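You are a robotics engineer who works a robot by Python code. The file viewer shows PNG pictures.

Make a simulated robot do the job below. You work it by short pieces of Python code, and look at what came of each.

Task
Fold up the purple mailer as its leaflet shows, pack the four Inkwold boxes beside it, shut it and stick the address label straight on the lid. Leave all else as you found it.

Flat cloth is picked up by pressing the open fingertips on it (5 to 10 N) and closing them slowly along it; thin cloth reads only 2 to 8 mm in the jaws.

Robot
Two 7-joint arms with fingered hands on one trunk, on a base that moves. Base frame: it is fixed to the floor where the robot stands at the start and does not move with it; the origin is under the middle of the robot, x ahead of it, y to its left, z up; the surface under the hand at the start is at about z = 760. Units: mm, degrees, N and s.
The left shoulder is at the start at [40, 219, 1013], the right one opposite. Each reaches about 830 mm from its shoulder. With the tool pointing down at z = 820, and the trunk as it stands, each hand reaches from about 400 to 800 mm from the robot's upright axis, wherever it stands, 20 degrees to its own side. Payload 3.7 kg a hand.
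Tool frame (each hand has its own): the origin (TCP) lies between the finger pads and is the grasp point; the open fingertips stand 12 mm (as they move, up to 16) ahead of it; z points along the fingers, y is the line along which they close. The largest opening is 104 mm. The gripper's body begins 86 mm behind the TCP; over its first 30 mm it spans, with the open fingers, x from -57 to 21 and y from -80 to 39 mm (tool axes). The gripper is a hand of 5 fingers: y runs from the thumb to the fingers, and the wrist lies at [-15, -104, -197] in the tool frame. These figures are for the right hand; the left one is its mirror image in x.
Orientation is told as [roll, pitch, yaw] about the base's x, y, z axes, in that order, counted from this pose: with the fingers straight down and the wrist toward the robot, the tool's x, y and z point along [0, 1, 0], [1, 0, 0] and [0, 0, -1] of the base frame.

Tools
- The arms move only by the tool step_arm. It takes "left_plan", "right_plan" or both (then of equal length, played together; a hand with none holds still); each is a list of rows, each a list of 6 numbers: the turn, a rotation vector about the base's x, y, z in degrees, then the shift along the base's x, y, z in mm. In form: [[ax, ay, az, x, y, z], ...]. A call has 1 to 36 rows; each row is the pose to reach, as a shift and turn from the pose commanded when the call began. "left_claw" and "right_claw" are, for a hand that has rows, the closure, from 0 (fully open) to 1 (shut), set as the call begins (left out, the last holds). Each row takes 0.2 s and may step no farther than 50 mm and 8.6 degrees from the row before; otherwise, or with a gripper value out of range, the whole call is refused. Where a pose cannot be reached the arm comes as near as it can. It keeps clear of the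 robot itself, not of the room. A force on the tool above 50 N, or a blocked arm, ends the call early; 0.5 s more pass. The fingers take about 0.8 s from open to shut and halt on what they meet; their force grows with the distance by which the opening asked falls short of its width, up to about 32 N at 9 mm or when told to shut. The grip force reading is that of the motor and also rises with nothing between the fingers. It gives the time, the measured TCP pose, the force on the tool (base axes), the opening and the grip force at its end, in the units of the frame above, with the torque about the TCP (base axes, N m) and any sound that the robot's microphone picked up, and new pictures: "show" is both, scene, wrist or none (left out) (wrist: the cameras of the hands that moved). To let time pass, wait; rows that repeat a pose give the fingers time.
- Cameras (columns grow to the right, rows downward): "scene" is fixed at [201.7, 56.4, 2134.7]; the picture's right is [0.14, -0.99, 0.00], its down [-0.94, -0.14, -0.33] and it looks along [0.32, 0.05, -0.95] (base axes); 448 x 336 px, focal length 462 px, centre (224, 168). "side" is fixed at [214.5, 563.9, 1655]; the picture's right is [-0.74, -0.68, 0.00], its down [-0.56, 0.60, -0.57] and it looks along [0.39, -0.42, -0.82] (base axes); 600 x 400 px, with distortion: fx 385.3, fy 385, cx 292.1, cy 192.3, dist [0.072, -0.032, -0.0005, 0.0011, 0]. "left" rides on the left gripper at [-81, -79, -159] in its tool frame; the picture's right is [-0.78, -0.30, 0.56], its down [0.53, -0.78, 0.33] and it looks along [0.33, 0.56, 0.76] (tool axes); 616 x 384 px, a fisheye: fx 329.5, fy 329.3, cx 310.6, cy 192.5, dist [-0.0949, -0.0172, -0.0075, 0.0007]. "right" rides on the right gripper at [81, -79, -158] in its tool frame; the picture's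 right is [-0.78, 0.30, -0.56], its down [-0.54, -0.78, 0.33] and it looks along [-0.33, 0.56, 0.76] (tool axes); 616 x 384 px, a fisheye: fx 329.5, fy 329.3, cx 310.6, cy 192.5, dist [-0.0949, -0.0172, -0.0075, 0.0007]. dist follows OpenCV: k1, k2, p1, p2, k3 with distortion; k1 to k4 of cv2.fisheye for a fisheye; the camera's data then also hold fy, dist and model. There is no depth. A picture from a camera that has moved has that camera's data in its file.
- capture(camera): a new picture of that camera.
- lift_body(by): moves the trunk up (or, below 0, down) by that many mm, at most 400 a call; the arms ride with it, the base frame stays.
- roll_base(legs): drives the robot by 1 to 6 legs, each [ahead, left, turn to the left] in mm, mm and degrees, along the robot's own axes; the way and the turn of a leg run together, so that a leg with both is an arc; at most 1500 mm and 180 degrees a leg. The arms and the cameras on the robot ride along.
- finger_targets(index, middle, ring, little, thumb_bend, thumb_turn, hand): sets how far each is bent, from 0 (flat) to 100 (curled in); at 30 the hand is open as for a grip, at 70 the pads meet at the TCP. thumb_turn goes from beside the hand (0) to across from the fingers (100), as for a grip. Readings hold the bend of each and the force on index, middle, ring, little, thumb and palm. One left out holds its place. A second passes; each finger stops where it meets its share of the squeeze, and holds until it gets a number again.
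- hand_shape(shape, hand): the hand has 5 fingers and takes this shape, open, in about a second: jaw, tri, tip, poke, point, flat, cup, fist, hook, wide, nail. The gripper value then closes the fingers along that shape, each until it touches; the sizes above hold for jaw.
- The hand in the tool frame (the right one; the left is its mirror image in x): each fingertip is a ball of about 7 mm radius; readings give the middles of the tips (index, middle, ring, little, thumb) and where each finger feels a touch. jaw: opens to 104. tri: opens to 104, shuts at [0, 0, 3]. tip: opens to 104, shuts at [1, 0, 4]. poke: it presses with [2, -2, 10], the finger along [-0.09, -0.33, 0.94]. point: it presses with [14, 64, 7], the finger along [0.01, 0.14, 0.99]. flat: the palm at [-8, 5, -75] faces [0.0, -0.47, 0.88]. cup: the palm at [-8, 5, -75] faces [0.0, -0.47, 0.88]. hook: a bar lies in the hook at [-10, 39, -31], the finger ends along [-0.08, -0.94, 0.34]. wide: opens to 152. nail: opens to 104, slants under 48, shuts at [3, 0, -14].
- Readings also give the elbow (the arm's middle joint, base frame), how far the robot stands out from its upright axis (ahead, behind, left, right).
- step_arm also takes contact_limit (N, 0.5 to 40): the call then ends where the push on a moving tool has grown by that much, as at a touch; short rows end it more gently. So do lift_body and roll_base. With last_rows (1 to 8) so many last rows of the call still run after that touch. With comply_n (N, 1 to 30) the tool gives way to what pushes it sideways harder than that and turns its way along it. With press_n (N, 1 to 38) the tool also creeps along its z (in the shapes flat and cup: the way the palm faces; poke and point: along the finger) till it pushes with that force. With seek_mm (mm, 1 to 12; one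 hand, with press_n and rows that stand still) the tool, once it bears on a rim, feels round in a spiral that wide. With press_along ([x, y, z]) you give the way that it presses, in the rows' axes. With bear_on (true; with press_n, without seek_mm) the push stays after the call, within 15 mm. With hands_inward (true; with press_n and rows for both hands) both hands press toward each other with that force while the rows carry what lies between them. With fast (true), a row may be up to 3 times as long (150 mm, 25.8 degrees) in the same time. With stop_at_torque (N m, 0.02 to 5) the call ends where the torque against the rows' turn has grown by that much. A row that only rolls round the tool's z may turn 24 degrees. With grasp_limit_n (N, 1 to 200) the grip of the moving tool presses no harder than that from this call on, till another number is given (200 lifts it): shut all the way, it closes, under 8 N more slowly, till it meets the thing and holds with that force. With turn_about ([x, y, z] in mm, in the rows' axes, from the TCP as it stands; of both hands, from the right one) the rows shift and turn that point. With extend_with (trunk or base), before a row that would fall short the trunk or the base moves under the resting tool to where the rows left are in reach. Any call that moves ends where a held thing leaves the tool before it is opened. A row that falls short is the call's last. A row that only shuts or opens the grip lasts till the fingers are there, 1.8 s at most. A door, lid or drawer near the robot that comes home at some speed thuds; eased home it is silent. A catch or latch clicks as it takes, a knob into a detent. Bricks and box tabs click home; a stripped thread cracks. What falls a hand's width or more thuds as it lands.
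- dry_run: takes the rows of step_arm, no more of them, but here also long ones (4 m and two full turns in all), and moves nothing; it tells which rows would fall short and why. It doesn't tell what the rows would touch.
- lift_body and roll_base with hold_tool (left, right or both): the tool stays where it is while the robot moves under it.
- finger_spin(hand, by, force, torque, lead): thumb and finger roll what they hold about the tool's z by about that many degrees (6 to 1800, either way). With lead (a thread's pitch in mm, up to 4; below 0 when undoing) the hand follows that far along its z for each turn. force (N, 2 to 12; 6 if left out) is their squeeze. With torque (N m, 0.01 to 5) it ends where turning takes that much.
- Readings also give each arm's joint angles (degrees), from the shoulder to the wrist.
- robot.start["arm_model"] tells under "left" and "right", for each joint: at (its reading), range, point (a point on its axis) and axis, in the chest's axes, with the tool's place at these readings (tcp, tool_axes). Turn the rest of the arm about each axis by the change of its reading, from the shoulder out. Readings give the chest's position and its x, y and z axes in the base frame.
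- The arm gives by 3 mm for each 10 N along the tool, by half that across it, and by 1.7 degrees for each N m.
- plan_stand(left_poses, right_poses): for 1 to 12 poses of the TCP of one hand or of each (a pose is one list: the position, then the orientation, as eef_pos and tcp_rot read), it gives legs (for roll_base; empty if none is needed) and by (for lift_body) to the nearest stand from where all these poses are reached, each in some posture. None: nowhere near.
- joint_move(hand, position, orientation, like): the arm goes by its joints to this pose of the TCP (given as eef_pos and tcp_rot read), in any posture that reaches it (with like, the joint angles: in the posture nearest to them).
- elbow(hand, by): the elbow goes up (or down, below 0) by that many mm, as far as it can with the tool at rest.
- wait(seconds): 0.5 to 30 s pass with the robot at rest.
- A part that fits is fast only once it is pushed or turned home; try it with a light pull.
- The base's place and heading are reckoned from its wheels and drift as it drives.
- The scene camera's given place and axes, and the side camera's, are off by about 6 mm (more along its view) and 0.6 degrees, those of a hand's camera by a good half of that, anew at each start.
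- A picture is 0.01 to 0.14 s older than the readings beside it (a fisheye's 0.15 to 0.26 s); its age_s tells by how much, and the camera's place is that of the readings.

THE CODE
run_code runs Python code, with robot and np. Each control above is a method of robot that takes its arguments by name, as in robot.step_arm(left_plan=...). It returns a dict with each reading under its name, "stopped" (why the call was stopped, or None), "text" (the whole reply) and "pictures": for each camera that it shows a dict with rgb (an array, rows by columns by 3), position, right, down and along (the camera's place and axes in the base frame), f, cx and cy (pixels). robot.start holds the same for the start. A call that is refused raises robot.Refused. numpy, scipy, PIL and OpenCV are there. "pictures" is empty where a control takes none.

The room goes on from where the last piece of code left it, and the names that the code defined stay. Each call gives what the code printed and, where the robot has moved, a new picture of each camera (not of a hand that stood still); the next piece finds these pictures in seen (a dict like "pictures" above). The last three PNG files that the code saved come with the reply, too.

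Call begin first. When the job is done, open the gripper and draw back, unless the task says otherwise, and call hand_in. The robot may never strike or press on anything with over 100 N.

Request:
begin()

```text
The code runs in /workdir/runs/start0.
time: 0.0
left_eef_pos: [518.1, 319.4, 1040.0]
left_tcp_rot: [0.0, 0.1, 0.0]
left_contact_force: [-0.2, 0.5, -0.1]
left_wrist_torque: [-0.02, -0.02, 0.03]
left_gripper_width: 103.7
left_grasp_force: 0.1
left_shape: jaw
left_bend: [30.0, 30.0, 30.0, 30.0, 30.0, 97.0]
left_finger forces: [0.0, 0.1, 0.0, 0.0, 0.0, 0.0]
left_fingertips: [[-5.9, 58.0, 2.6], [11.5, 59.2, 3.8], [28.1, 59.9, 0.2], [42.8, 56.6, -19.4], [0.3, -59.0, 2.1]]
left_joint angles: [83.9, 46.1, -32.5, 93.0, 60.6, -111.9, 26.2]
left_elbow: [267.3, 442.5, 1005.8]
right_eef_pos: [567.5, -153.2, 1004.4]
right_tcp_rot: [0.0, 0.2, 0.0]
right_contact_force: [0.3, 1.0, 0.0]
right_wrist_torque: [0.01, 0.01, 0.0]
right_gripper_width: 103.3
right_grasp_force: 0.1
right_shape: jaw
right_bend: [30.0, 30.0, 30.0, 30.0, 30.0, 97.0]
right_finger forces: [0.0, 0.0, 0.0, 0.0, 0.1, 0.0]
right_fingertips: [[6.6, 58.1, 3.4], [-9.8, 59.0, 4.0], [-27.7, 59.3, -0.2], [-43.1, 56.4, -19.6], [-0.2, -58.8, 2.5]]
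right_joint angles: [95.6, 32.1, -61.8, 88.8, -116.8, 98.6, -132.0]
right_elbow: [316.0, -371.8, 1048.8]
trunk travel left (down, up): [-250.0, 221.0]
robot x, y, heading: [-1.2, 1.7, 0.0]
stands out: [643.0, 418.0, 519.0, 450.0]
chest position: [2.0, 0.1, 1012.8]
chest axes: [[1.0, 0.0, -0.0021], [0.0, 1.0, -0.0007], [0.0021, 0.0007, 1.0]]
at 0 s; pictures: scene, right, left, side
```

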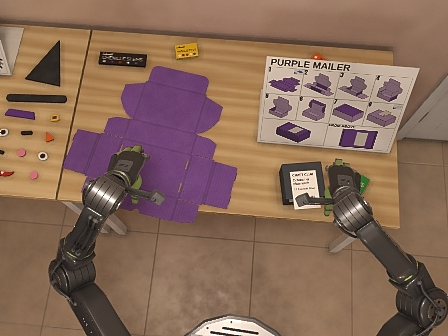

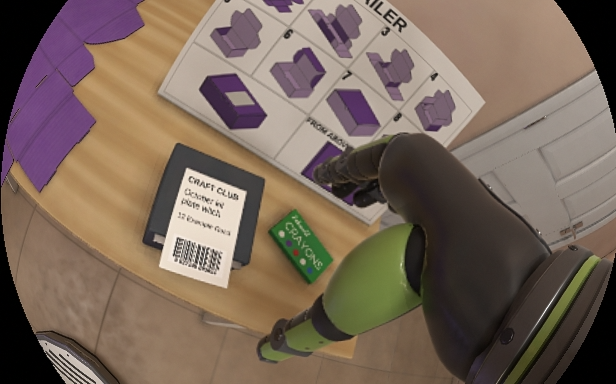

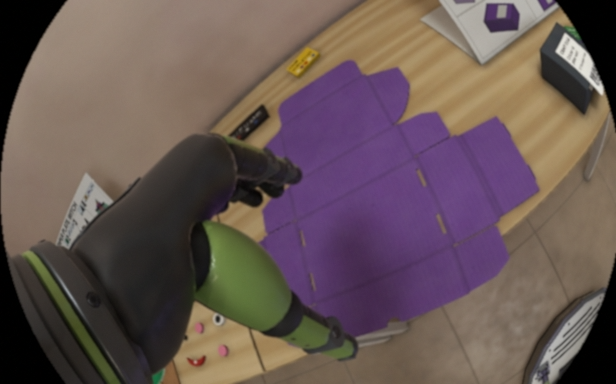

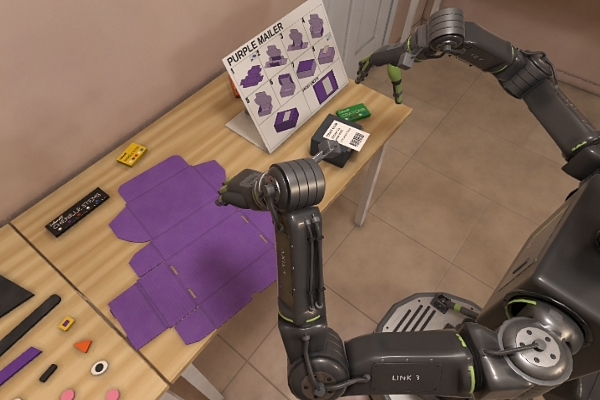

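```python
import cv2, os, json
from PIL import Image
print(os.getcwd())
print(robot.start.keys())
for k,v in robot.start['pictures'].items():
    print(k, {a:(b if a!='rgb' else b.shape) for a,b in v.items()})
print(robot.start['arm_model'])
def save(name, rgb, scale=1, box=None):
    im=rgb
    if box is not None:
        x0,y0,x1,y1=box; im=im[y0:y1,x0:x1]
    im=cv2.resize(np.ascontiguousarray(im),None,fx=scale,fy=scale,interpolation=cv2.INTER_CUBIC)
    Image.fromarray(im).save(name)
P=robot.start['pictures']
save('a.png',P['scene']['rgb'],3)
save('b.png',P['right']['rgb'],2.5)
save('c.png',P['side']['rgb'],2.5)
```

```text
/workdir/runs/start0
dict_keys(['stopped', 'text', 'time', 'left_eef_pos', 'left_tcp_rot', 'left_contact_force', 'left_wrist_torque', 'left_gripper_width', 'left_grasp_force', 'left_shape', 'left_bend', 'left_finger forces', 'left_fingertips', 'left_joint angles', 'left_elbow', 'right_eef_pos', 'right_tcp_rot', 'right_contact_force', 'right_wrist_torque', 'right_gripper_width', 'right_grasp_force', 'right_shape', 'right_bend', 'right_finger forces', 'right_fingertips', 'right_joint angles', 'right_elbow', 'trunk travel left (down, up)', 'robot x, y, heading', 'stands out', 'chest position', 'chest axes', 'pictures', 'arm_model'])
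scene {'position': array([ 201.7,   56.4, 2134.7]), 'right': array([ 0.1433, -0.9897,  0.    ]), 'down': array([-0.9355, -0.1355, -0.3262]), 'along': array([ 0.3228,  0.0468, -0.9453]), 'f': 461.6, 'cx': 224.0, 'cy': 168.0, 'age_s': 0.031, 'rgb': (336, 448, 3)}
right {'position': array([ 488.3,  -71.7, 1162.1]), 'right': array([ 0.2966, -0.7755,  0.5574]), 'down': array([-0.7763, -0.5357, -0.3322]), 'along': array([ 0.5563, -0.3342, -0.7609]), 'f': 329.5, 'cx': 310.6, 'cy': 192.5, 'fy': 329.3, 'dist': array([-0.0949, -0.0172, -0.0075,  0.0007]), 'model': 'fisheye', 'age_s': 0.173, 'rgb': (384, 616, 3)}
left {'position': array([ 440.1,  238.5, 1198.5]), 'right': array([-0.2975, -0.7764, -0.5556]), 'down': array([-0.7766,  0.5353, -0.3322]), 'along': array([ 0.5553,  0.3326, -0.7622]), 'f': 329.5, 'cx': 310.6, 'cy': 192.5, 'fy': 329.3, 'dist': array([-0.0949, -0.0172, -0.0075,  0.0007]), 'model': 'fisheye', 'age_s': 0.232, 'rgb': (384, 616, 3)}
side {'position': array([ 214.5,  563.9, 1655. ]), 'right': array([-0.7362, -0.6768,  0.    ]), 'down': array([-0.5558,  0.6045, -0.5707]), 'along': array([ 0.3863, -0.4201, -0.8211]), 'f': 385.3, 'cx': 292.1, 'cy': 192.3, 'fy': 385.0, 'dist': array([ 0.072 , -0.032 , -0.0005,  0.0011,  0.    ]), 'model': 'radial', 'age_s': 0.027, 'rgb': (400, 600, 3)}
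{'left': {'at': [83.87, 46.14, -32.55, 92.98, 60.6, -111.92, 26.21], 'range': [[-66.0, 170.0], [-23.0, 147.0], [-147.0, 147.0], [2.0, 144.0], [-164.0, 164.0], [-115.0, 115.0], [-172.0, 172.0]], 'point': [[37.9, 149.9, 0.8], [37.9, 218.5, 0.8], [103.5, 287.1, -6.0], [266.0, 439.7, -6.1], [321.2, 415.3, 68.3], [408.4, 333.6, 227.6], [441.6, 333.6, 183.7]], 'axis': [[0.0, -1.0, -0.0007], [0.1047, -0.0007, 0.9945], [-0.6891, -0.7211, 0.0721], [0.5481, -0.5837, -0.5991], [-0.4376, 0.4103, -0.8001], [-0.352, -0.897, -0.2675], [-0.6043, -0.0005, 0.7968]], 'slides': [False, False, False, False, False, False, False], 'tcp': [513.4, 318.7, 30.6], 'tool_axes': [[0.0001, 1.0, 0.0007], [1.0, -0.0001, 0.0031], [0.0031, 0.0007, -1.0]]}, 'right': {'at': [95.57, 32.14, -61.76, 88.84, -116.78, 98.6, -131.98], 'range': [[-66.0, 170.0], [-23.0, 147.0], [-147.0, 147.0], [2.0, 144.0], [-164.0, 164.0], [-115.0, 115.0], [-172.0, 172.0]], 'point': [[37.9, -151.3, 0.6], [37.9, -219.8, 0.5], [118.1, -270.4, 8.5], [313.6, -373.7, 37.4], [371.2, -315.8, 87.5], [458.1, -169.5, 190.9], [491.3, -169.5, 147.1]], 'axis': [[0.0, -1.0, -0.0007], [0.099, 0.0007, -0.9951], [0.8426, -0.532, 0.0835], [-0.3377, -0.4012, 0.8515], [0.4365, 0.7347, 0.5193], [-0.5923, 0.6692, -0.4488], [0.6044, 0.0005, -0.7967]], 'slides': [False, False, False, False, False, False, False], 'tcp': [563.1, -154.4, -6.0], 'tool_axes': [[0.0, 1.0, 0.0007], [1.0, 0.0, 0.0032], [0.0032, 0.0007, -1.0]]}}
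at 0 s; pictures: a.png, b.png, c.png
```

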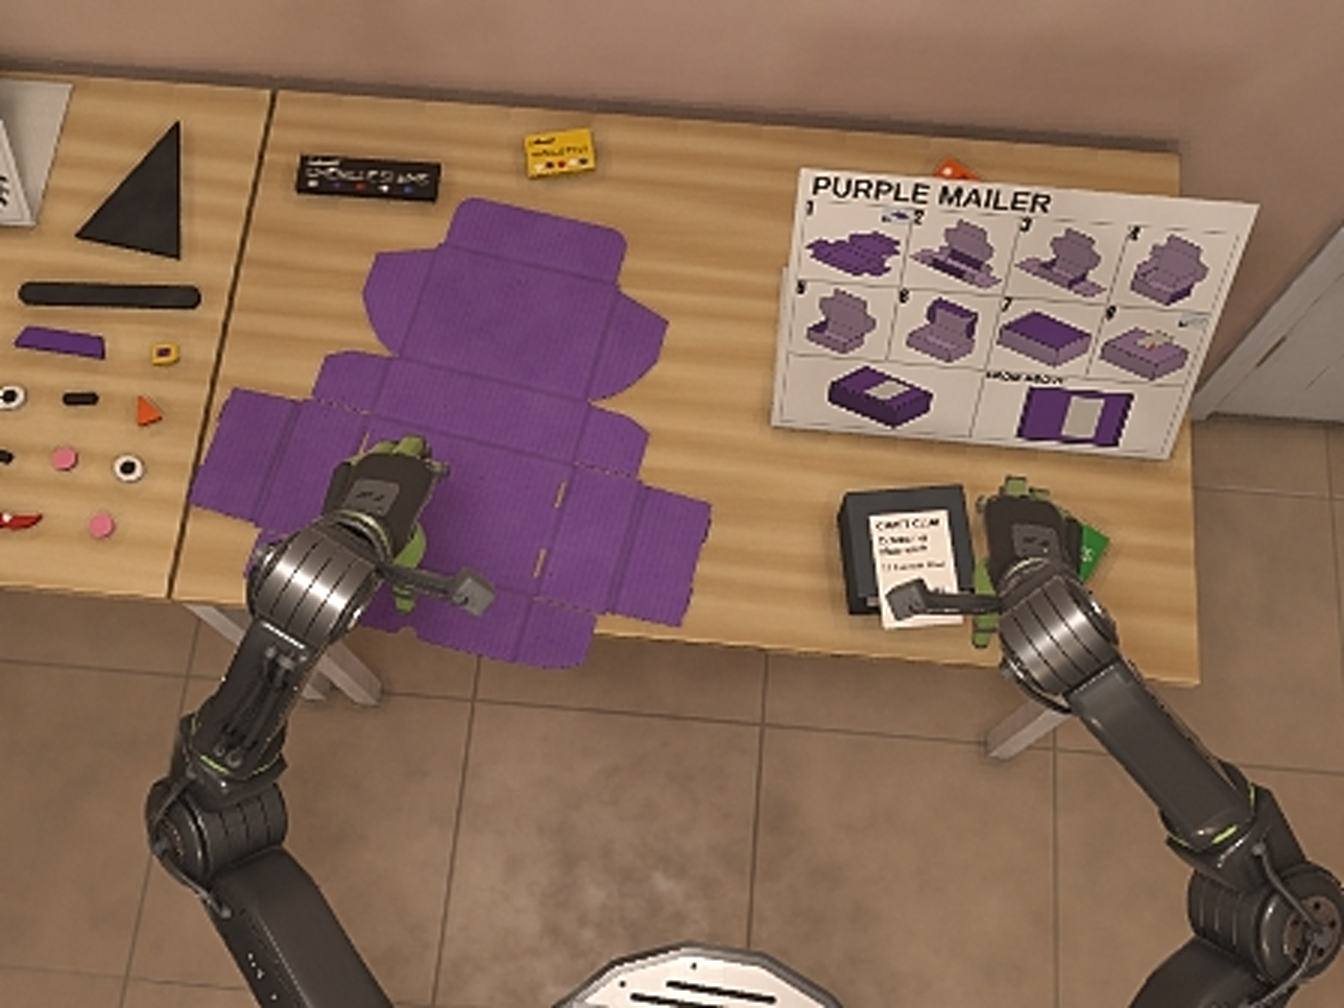

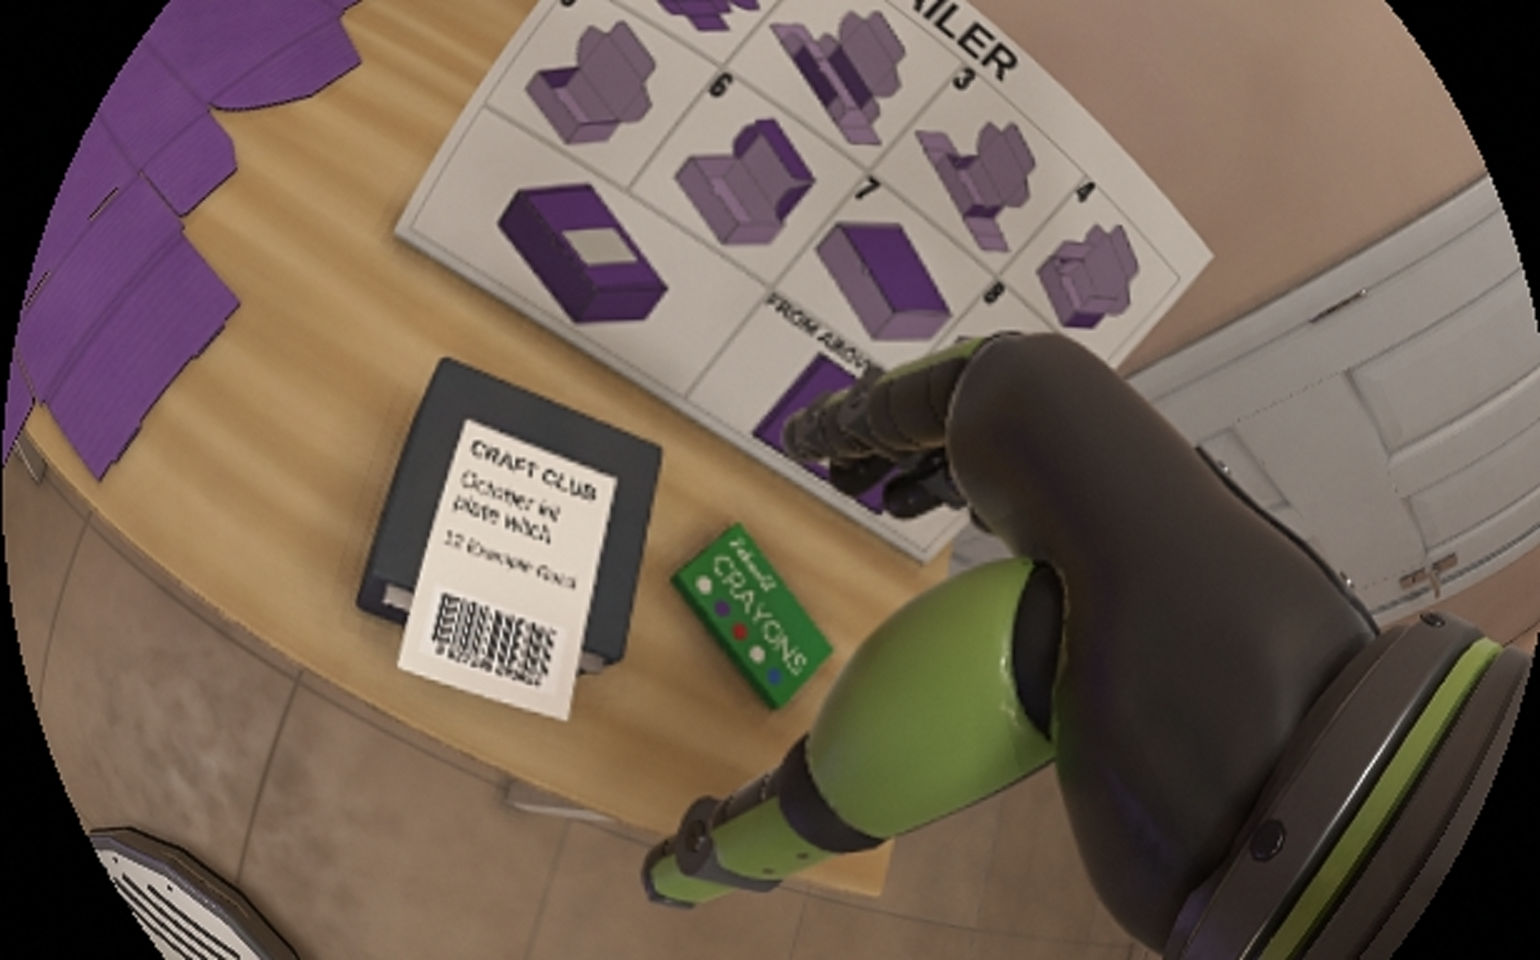

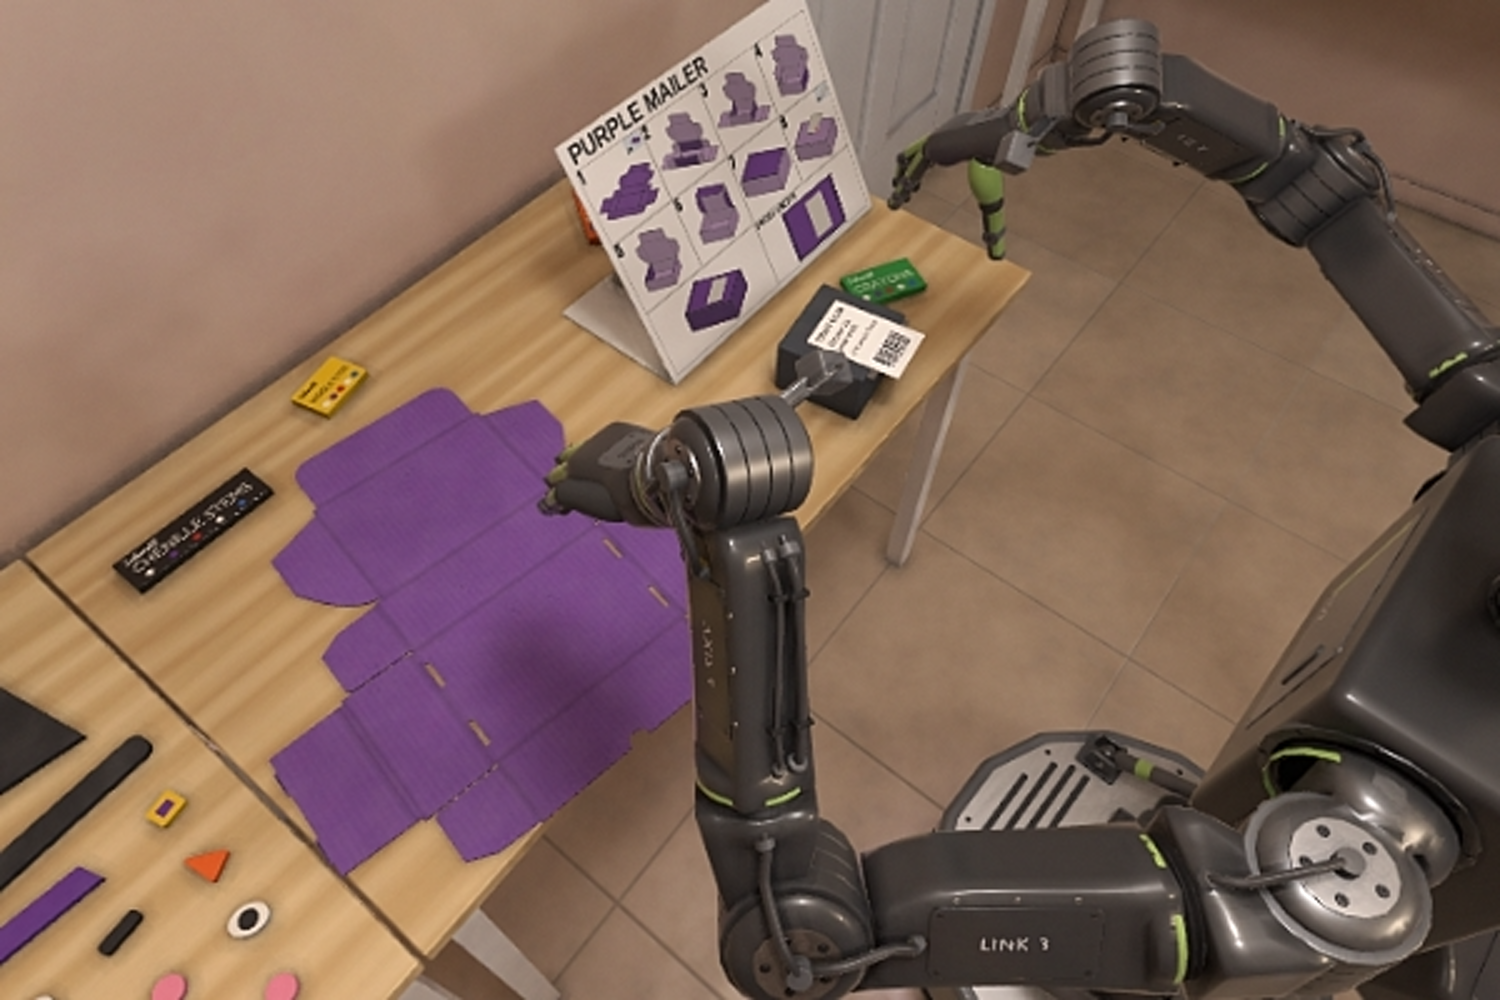

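```python
lib = r'''
import numpy as np, cv2, time
from PIL import Image, ImageDraw
from scipy.spatial.transform import Rotation as Rot, Slerp
np.set_printoptions(precision=1, suppress=True, linewidth=160)
R0=np.array([[0,1,0],[1,0,0],[0,0,-1.]]).T
def rpy2R(r): return Rot.from_euler('xyz',r,degrees=True).as_matrix()@R0
def R2rpy(R): return Rot.from_matrix(R@R0.T).as_euler('xyz',degrees=True)
def unit(v):
    v=np.array(v,float); return v/np.linalg.norm(v)
def rotv(axis,deg): return Rot.from_rotvec(unit(axis)*np.radians(deg)).as_matrix()
def save(name, rgb, scale=1, box=None):
    im=rgb
    if box is not None:
        x0,y0,x1,y1=[int(b) for b in box]; im=im[max(y0,0):y1,max(x0,0):x1]
    im=cv2.resize(np.ascontiguousarray(im),None,fx=scale,fy=scale,interpolation=cv2.INTER_CUBIC)
    Image.fromarray(im).save(name)
def camR(c): return np.array([c['right'],c['down'],c['along']],float)
def proj(c,Pts):
    Pts=np.atleast_2d(np.array(Pts,float))
    q=(Pts-c['position'])@camR(c).T
    fx=c['f']; fy=c.get('fy',fx)
    m=c.get('model')
    if m=='fisheye':
        r=np.hypot(q[:,0],q[:,1]); th=np.arctan2(r,q[:,2]); k=c['dist']
        td=th*(1+k[0]*th**2+k[1]*th**4+k[2]*th**6+k[3]*th**8)
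        s=td/np.maximum(r,1e-9); x=q[:,0]*s; y=q[:,1]*s
        bad=th>1.35
        x=np.where(bad,-1e3,x); y=np.where(bad,-1e3,y)
    else:
        x=q[:,0]/q[:,2]; y=q[:,1]/q[:,2]
        if m=='radial':
            k1,k2,p1,p2,k3=c['dist']; r2=x*x+y*y; f=1+k1*r2+k2*r2*r2+k3*r2**3
            x,y=x*f+2*p1*x*y+p2*(r2+2*x*x), y*f+p1*(r2+2*y*y)+2*p2*x*y
    return np.stack([fx*x+c['cx'],fy*y+c['cy']],1)
def ray(c,uv):
    fx=c['f']; fy=c.get('fy',fx); m=c.get('model')
    x=(uv[0]-c['cx'])/fx; y=(uv[1]-c['cy'])/fy
    if m=='fisheye':
        td=np.hypot(x,y); k=c['dist']; th=td
        for i in range(30):
            f=th*(1+k[0]*th**2+k[1]*th**4+k[2]*th**6+k[3]*th**8)-td
            d=1+3*k[0]*th**2+5*k[1]*th**4+7*k[2]*th**6+9*k[3]*th**8
            th-=f/d
        q=np.array([x/max(td,1e-9)*np.sin(th),y/max(td,1e-9)*np.sin(th),np.cos(th)])
    else:
        if m=='radial':
            k1,k2,p1,p2,k3=c['dist']; x0,y0=x,y
            for i in range(20):
                r2=x*x+y*y; f=1+k1*r2+k2*r2*r2+k3*r2**3
                x,y=(x0-2*p1*x*y-p2*(r2+2*x*x))/f,(y0-p1*(r2+2*y*y)-2*p2*x*y)/f
        q=np.array([x,y,1.])
    return unit(camR(c).T@q)
def hit(c,uv,z):
    d=ray(c,uv); p=np.array(c['position'],float); return p+d*(z-p[2])/d[2]
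def hitpl(c,uv,p0,n):
    d=ray(c,uv); p=np.array(c['position'],float); return p+d*np.dot(np.array(p0)-p,n)/np.dot(d,n)
def tri(obs):
    A=np.zeros((3,3)); b=np.zeros(3)
    for c,uv in obs:
        d=ray(c,uv); M=np.eye(3)-np.outer(d,d); A+=M; b+=M@c['position']
    X=np.linalg.solve(A,b)
    err=[np.linalg.norm(np.cross(X-c['position'],ray(c,uv))) for c,uv in obs]
    return X,np.array(err)
def rect(c,o,ex,ey,w,h,s):
    # picture of a plane: origin o top-left, ex right, ey down, w x h mm, s px/mm
    u,v=np.meshgrid((np.arange(int(w*s))+.5)/s,(np.arange(int(h*s))+.5)/s)
    Pts=np.array(o,float)+u.reshape(-1,1)*np.array(ex,float)+v.reshape(-1,1)*np.array(ey,float)
    uv=proj(c,Pts).astype(np.float32)
    return cv2.remap(c['rgb'],uv[:,0].reshape(u.shape)-.5+PIXOFF,uv[:,1].reshape(u.shape)-.5+PIXOFF,cv2.INTER_CUBIC)
PIXOFF=0.0
def top(c,z,xr,yr,s=2,grid=50,name=None,lines=None):
    im=rect(c,[xr[1],yr[1],z],[0,-1,0],[-1,0,0],yr[1]-yr[0],xr[1]-xr[0],s).copy()
    if grid:
        for x in range(int(np.ceil(xr[0]/grid))*grid,int(xr[1])+1,grid):
            v=int((xr[1]-x)*s); cv2.putText(im,str(x),(2,v-2),0,.45,(255,255,0),1)
            for y in range(int(np.ceil(yr[0]/grid))*grid,int(yr[1])+1,grid):
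                u=int((yr[1]-y)*s); cv2.drawMarker(im,(u,v),(0,255,255),cv2.MARKER_CROSS,7,1)
        for y in range(int(np.ceil(yr[0]/grid))*grid,int(yr[1])+1,grid):
            u=int((yr[1]-y)*s); cv2.putText(im,str(y),(u+2,12),0,.45,(255,255,0),1)
    if lines is not None:
        for L in lines:
            L=np.array(L,float); pts=np.stack([(yr[1]-L[:,1])*s,(xr[1]-L[:,0])*s],1)
            cv2.polylines(im,[np.round(pts*16).astype(np.int32)],False,(0,255,0),1,cv2.LINE_AA,4)
    if name: Image.fromarray(im).save(name)
    return im
def view(c,target,fov=60,size=(900,700),up=(0,0,1),name=None):
    # virtual pinhole view from the same place
    p=np.array(c['position'],float); a=unit(np.array(target,float)-p); r=unit(np.cross(a,up)); d=np.cross(a,r)
    f=size[0]/2/np.tan(np.radians(fov/2))
    u,v=np.meshgrid(np.arange(size[0])-size[0]/2+.5,np.arange(size[1])-size[1]/2+.5)
    Pts=p+a*f+u.reshape(-1,1)*r+v.reshape(-1,1)*d
    uv=proj(c,Pts).astype(np.float32)
    im=cv2.remap(c['rgb'],uv[:,0].reshape(u.shape)-.5+PIXOFF,uv[:,1].reshape(u.shape)-.5+PIXOFF,cv2.INTER_CUBIC)
    if name: Image.fromarray(im).save(name)
    return dict(position=p,right=r,down=d,along=a,f=f,cx=size[0]/2,cy=size[1]/2,rgb=im)
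'''
open('lib.py','w').write(lib); exec(lib)
P=robot.start['pictures']
top(P['scene'],760,(350,1100),(-500,800),1.1,name='a.png')
top(P['side'],760,(350,1100),(-500,800),1.1,name='b.png')
top(P['left'],760,(350,1100),(-500,800),1.1,name='c.png')
sc,sd=P['scene'],P['side']
for n,a,b in [('leaf TL',(801/3,168/3),(555/2.5,148/2.5)),('leaf BL',(772/3,425/3),(675/2.5,380/2.5)),('label NL',(884/3,629/3),(899/2.5,379/2.5)),('label FL',(869/3,514/3),(808/2.5,335/2.5)),('table NR',(1199/3,683/3),(1031/2.5,271/2.5))]:
    print(n,tri([(sc,a),(sd,b)]))
```

```text
leaf TL (array([ 939.1,   42.6, 1009.4]), array([5.5, 5.5]))
leaf BL (array([787.1,  33.3, 747.6]), array([6.7, 6.7]))
label NL (array([ 559. , -101.1,  814.4]), array([4.7, 4.7]))
label FL (array([671.1, -73.2, 828. ]), array([5.4, 5.4]))
table NR (array([ 572.6, -434.2,  737.5]), array([8., 8.]))
at 0 s; pictures: a.png, b.png, c.png
```

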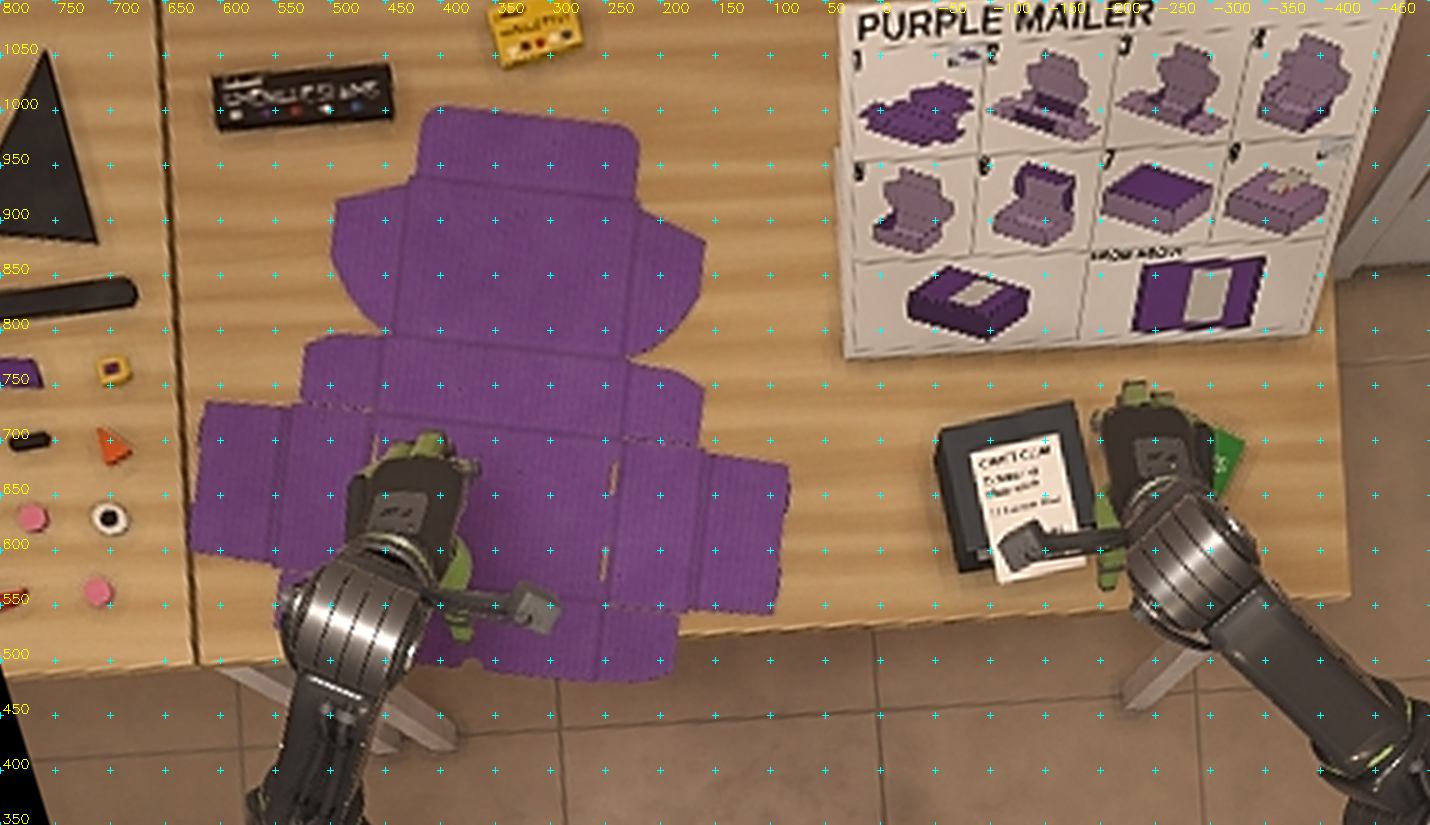

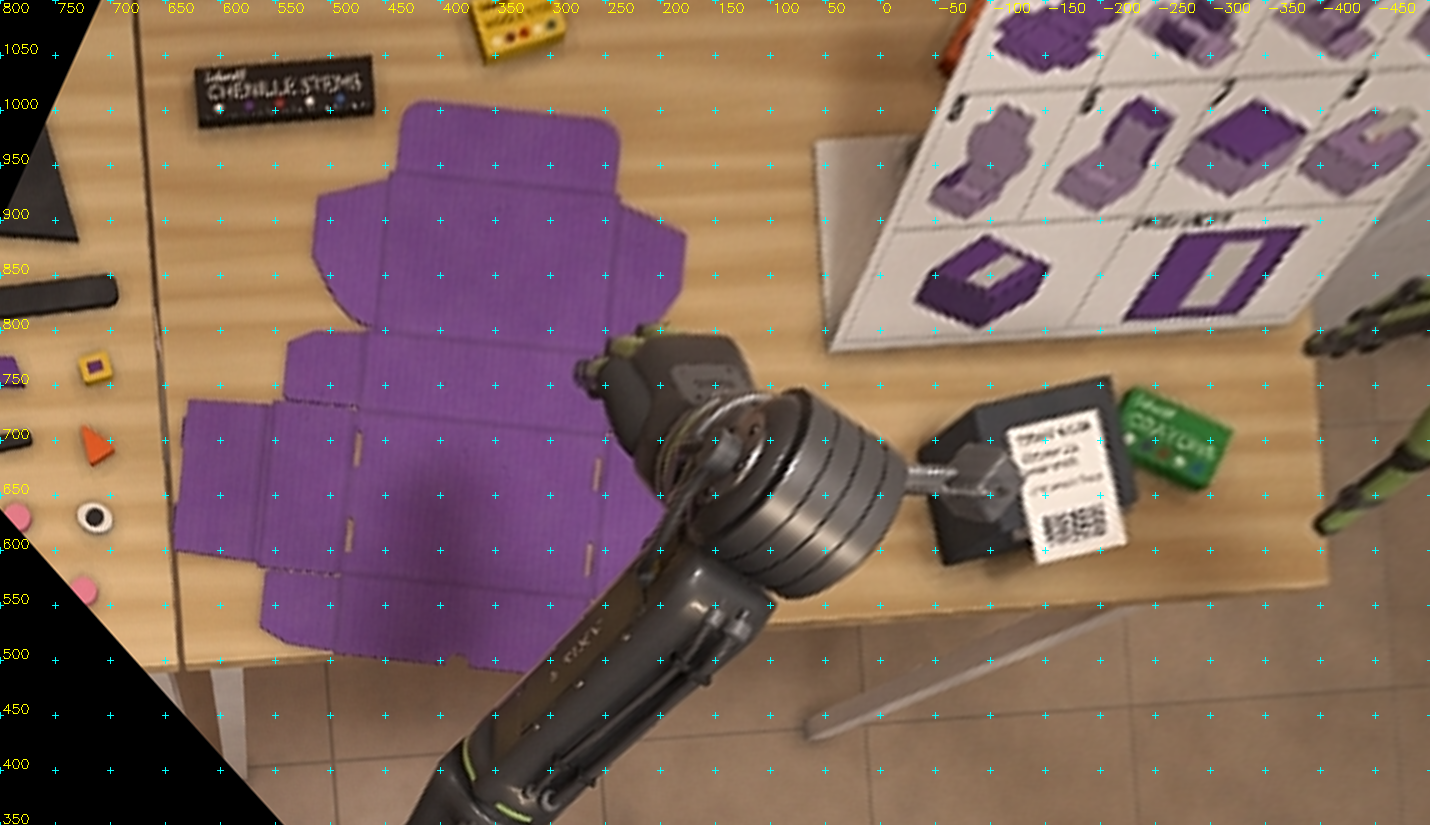

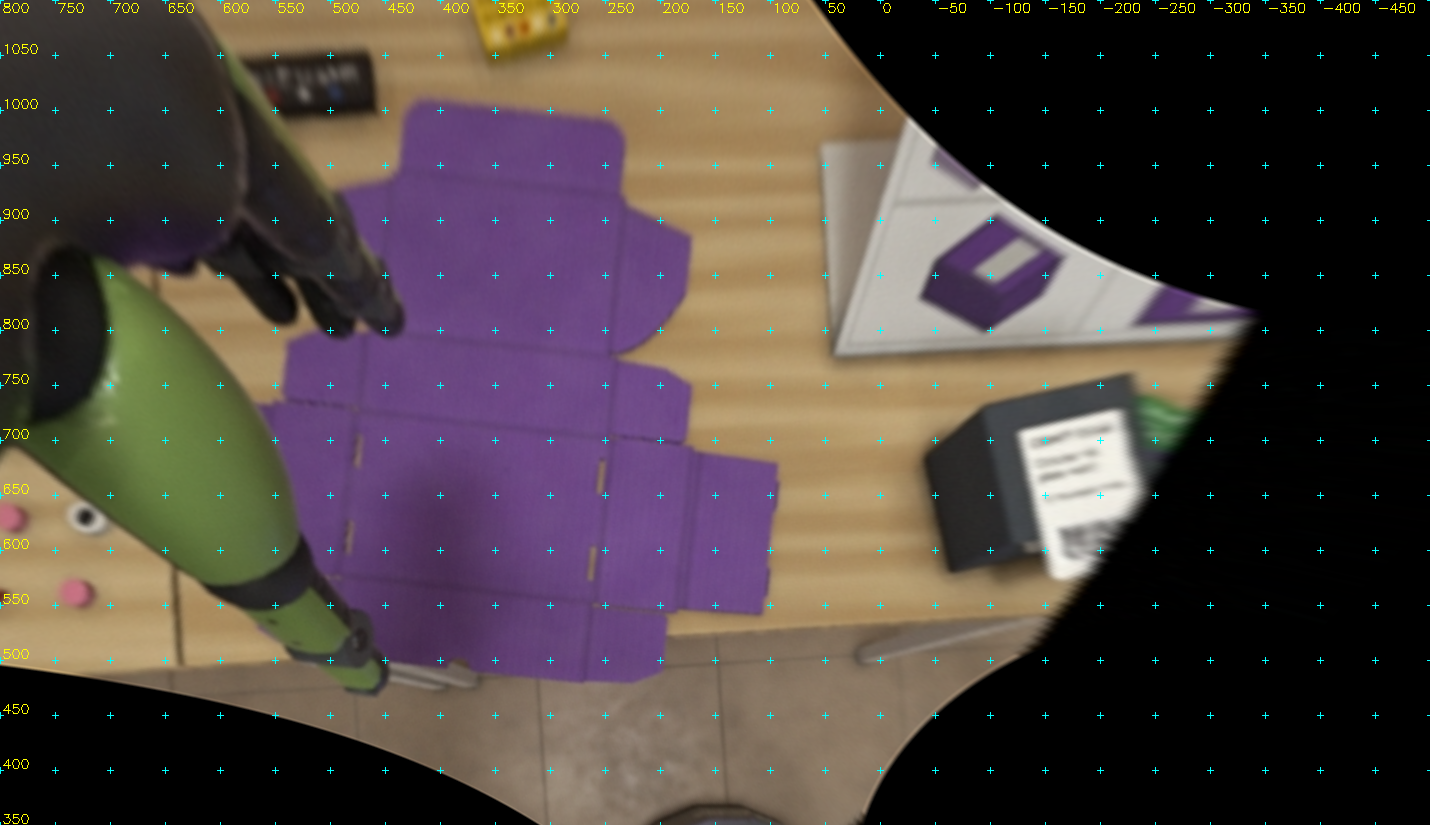

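```python
lib2 = r'''
ST={'last':robot.start}
CMD={}
def upd(r):
    ST['last']=r
    return r
def meas(h):
    r=ST['last']; return np.array(r[h+'_eef_pos'],float), rpy2R(r[h+'_tcp_rot'])
def sync(h=None):
    for k in (['left','right'] if h is None else [h]): CMD[k]=meas(k)
def brief(r,hs=('left','right'),f=False):
    s='t=%.1f stop=%s'%(r['time'],r['stopped'])
    for h in hs:
        s+='\n  %s p=%s rpy=%s F=%s w=%.1f g=%.1f'%(h[0].upper(),np.array(r[h+'_eef_pos']),np.array(r[h+'_tcp_rot']),np.array(r[h+'_contact_force']),r[h+'_gripper_width'],r[h+'_grasp_force'])
        if f: s+='\n    ff=%s bend=%s q=%s'%(np.array(r[h+'_finger forces']),np.array(r[h+'_bend']),np.array(r[h+'_joint angles']))
    for k in r:
        if 'sound' in k or 'heard' in k: s+='\n  %s: %s'%(k,r[k])
    known=('time','left_','right_','trunk travel','robot x','stands out','chest','at ')
    for l in r['text'].split('\n'):
        if l.strip() and not l.startswith(known): s+='\n  >> '+l
    print(s)
def interp(p0,Ra,wps,mm=30,deg=6):
    out=[]
    for p1,Rb in wps:
        p1=np.array(p1,float); rv=Rot.from_matrix(Rb@Ra.T).as_rotvec()
        n=int(max(1,np.ceil(np.linalg.norm(p1-p0)/mm-1e-6),np.ceil(np.degrees(np.linalg.norm(rv))/deg-1e-6)))
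        for i in range(1,n+1):
            out.append((p0+(p1-p0)*i/n,Rot.from_rotvec(rv*i/n).as_matrix()@Ra))
        p0,Ra=p1,Rb
    return out
def torows(h,poses,base=None):
    p0,Ra=CMD[h] if base is None else base
    return [[float(x) for x in np.r_[np.degrees(Rot.from_matrix(R@Ra.T).as_rotvec()),p-p0]] for p,R in poses]
def play(L=None,R=None,lc=None,rc=None,quiet=False,f=False,**kw):
    # L, R: lists of poses, one per row
    n=max(len(L or []),len(R or []))
    PL={h:(list(p)+[p[-1]]*(n-len(p))) for h,p in (('left',L),('right',R)) if p}
    i=0; r=None
    while i<n:
        a={}
        for h in PL: a[h+'_plan']=torows(h,PL[h][i:i+36])
        if i==0:
            if lc is not None: a['left_claw']=lc
            if rc is not None: a['right_claw']=rc
        r=upd(robot.step_arm(**a,**kw))
        if r['stopped']:
            for h in PL: sync(h)
            break
        for h in PL:
            CMD[h]=PL[h][min(i+35,n-1)]
            if 'press_n' in kw or 'comply_n' in kw or 'extend_with' in kw: sync(h)
        i+=36
    if not quiet or r['stopped']: brief(r,list(PL),f)
    return r
def asR(h,R):
    if R is None: return CMD[h][1]
    R=np.array(R,float); return R if R.shape==(3,3) else rpy2R(R)
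def path(h,wps,mm=30,deg=6):
    return interp(*CMD[h],[(np.array(p,float),asR(h,R)) for p,R in wps],mm,deg)
def go(h,p,R=None,mm=30,deg=6,claw=None,**kw):
    ps=path(h,[(p,R)],mm,deg)
    return play(**{h[0].upper():ps,h[0]+'c':claw},**kw)
def gos(h,wps,mm=30,deg=6,claw=None,**kw):
    return play(**{h[0].upper():path(h,wps,mm,deg),h[0]+'c':claw},**kw)
def rel(h,d,**kw): return go(h,CMD[h][0]+np.array(d,float),None,**kw)
def dry(h,wps):
    ps=interp(*CMD[h],[(np.array(p,float),asR(h,R)) for p,R in wps],400,60)
    r=robot.dry_run(**{h+'_plan':torows(h,ps)}); print(r['text']); return r
def cap(c):
    r=robot.capture(camera=c); return r['pictures'][c]
def snap():
    return {c:cap(c) for c in ('scene','side','left','right')}
sync()
'''
open('lib2.py','w').write(lib2); exec(lib2)
r=dry('right',[([620,-200,1020],[0,-20,15])])
print(r.keys())
```

```text
every row is in reach
right fingertips at the last pose, as now bent (base frame): [[671.0, -180.0, 1038.0], [676.0, -196.0, 1037.0], [679.0, -213.0, 1041.0], [675.0, -230.0, 1058.0], [566.0, -215.0, 998.0]]
dict_keys(['stopped', 'text', 'every row is in reach', 'right fingertips at the last pose, as now bent (base frame)', 'pictures'])
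at 0 s; pictures: scene, side
```

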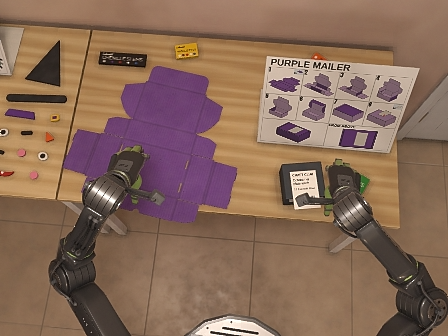

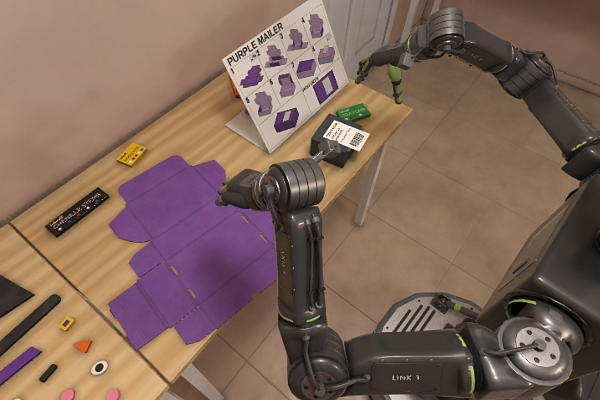

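```python
r=go('right',[760,-190,975],[0,-25,5])
c1=cap('right')
save('a.png',c1['rgb'],2.5)
print(c1['position'])
```

```text
t=1.9 stop=None
  R p=[ 763.  -188.   973.8] rpy=[ -0.1 -25.    5.3] F=[-0.2 -0.1 -0.2] w=103.6 g=0.2
  >> right joints allow a turn about the tool's z of: [70.0, -10.0]
[ 616.3 -121.  1084.4]
at 2 s; pictures: scene, right, side, a.png
```

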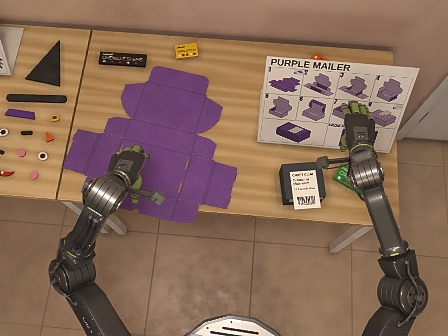

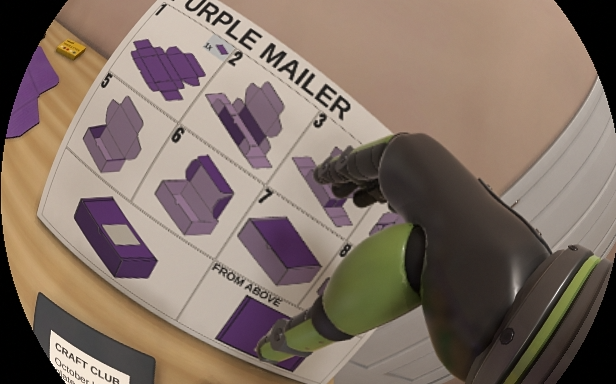

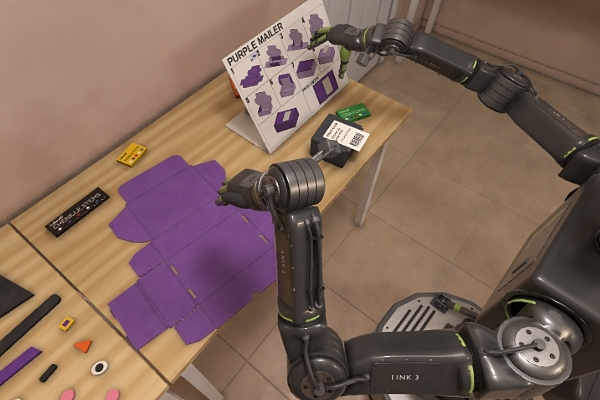

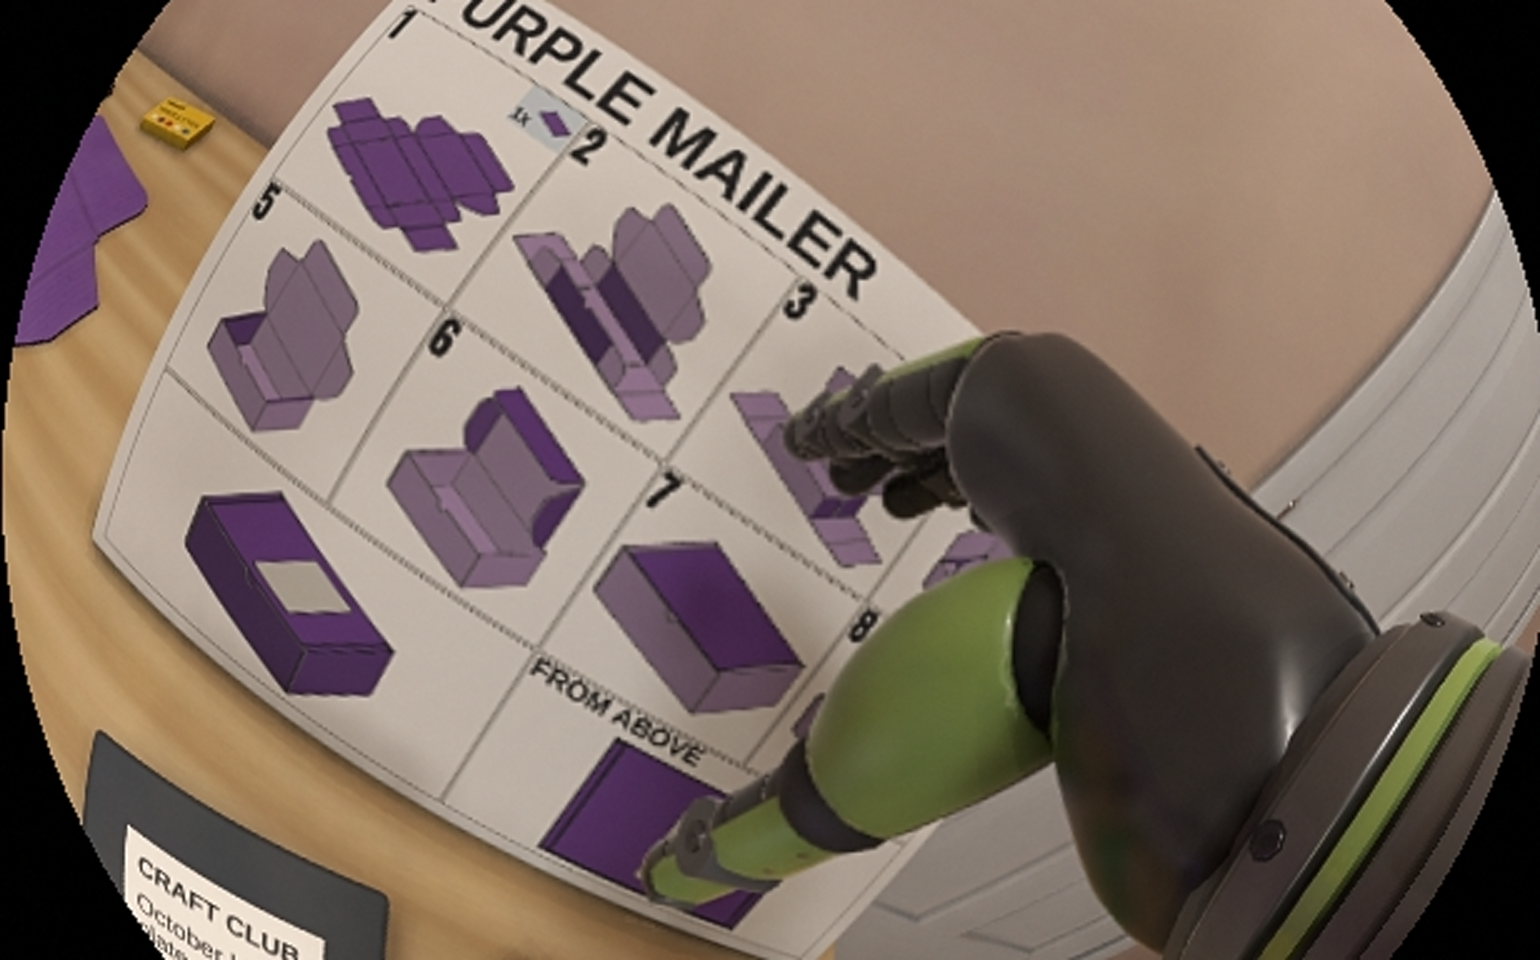

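```python
r=go('right',[760,-400,975],[0,-25,5])
c2=cap('right')
ex=unit([0.055,-1,0]); ey=unit([-159,-9,-250.])
o=np.array([945,55,1015.])
Image.fromarray(rect(c1,o,ex,ey,470,320,3.2)).save('a.png')
Image.fromarray(rect(c2,o,ex,ey,470,320,3.2)).save('b.png')
```

```text
t=4.6 stop=None
  R p=[ 758.6 -344.8  975.5] rpy=[  0.1 -25.1   5.2] F=[-0.8  0.3 -0.3] w=103.6 g=0.1
  >> right hand out of reach, approached as far as the arm can: row 6 (row 6: joint 7 at its end (1 is at the shoulder); short by 25.0 mm and 0.0 degrees)
  >> right joints allow a turn about the tool's z of: [80.0, 0.0]
at 5 s; pictures: scene, right, side, a.png, b.png
```

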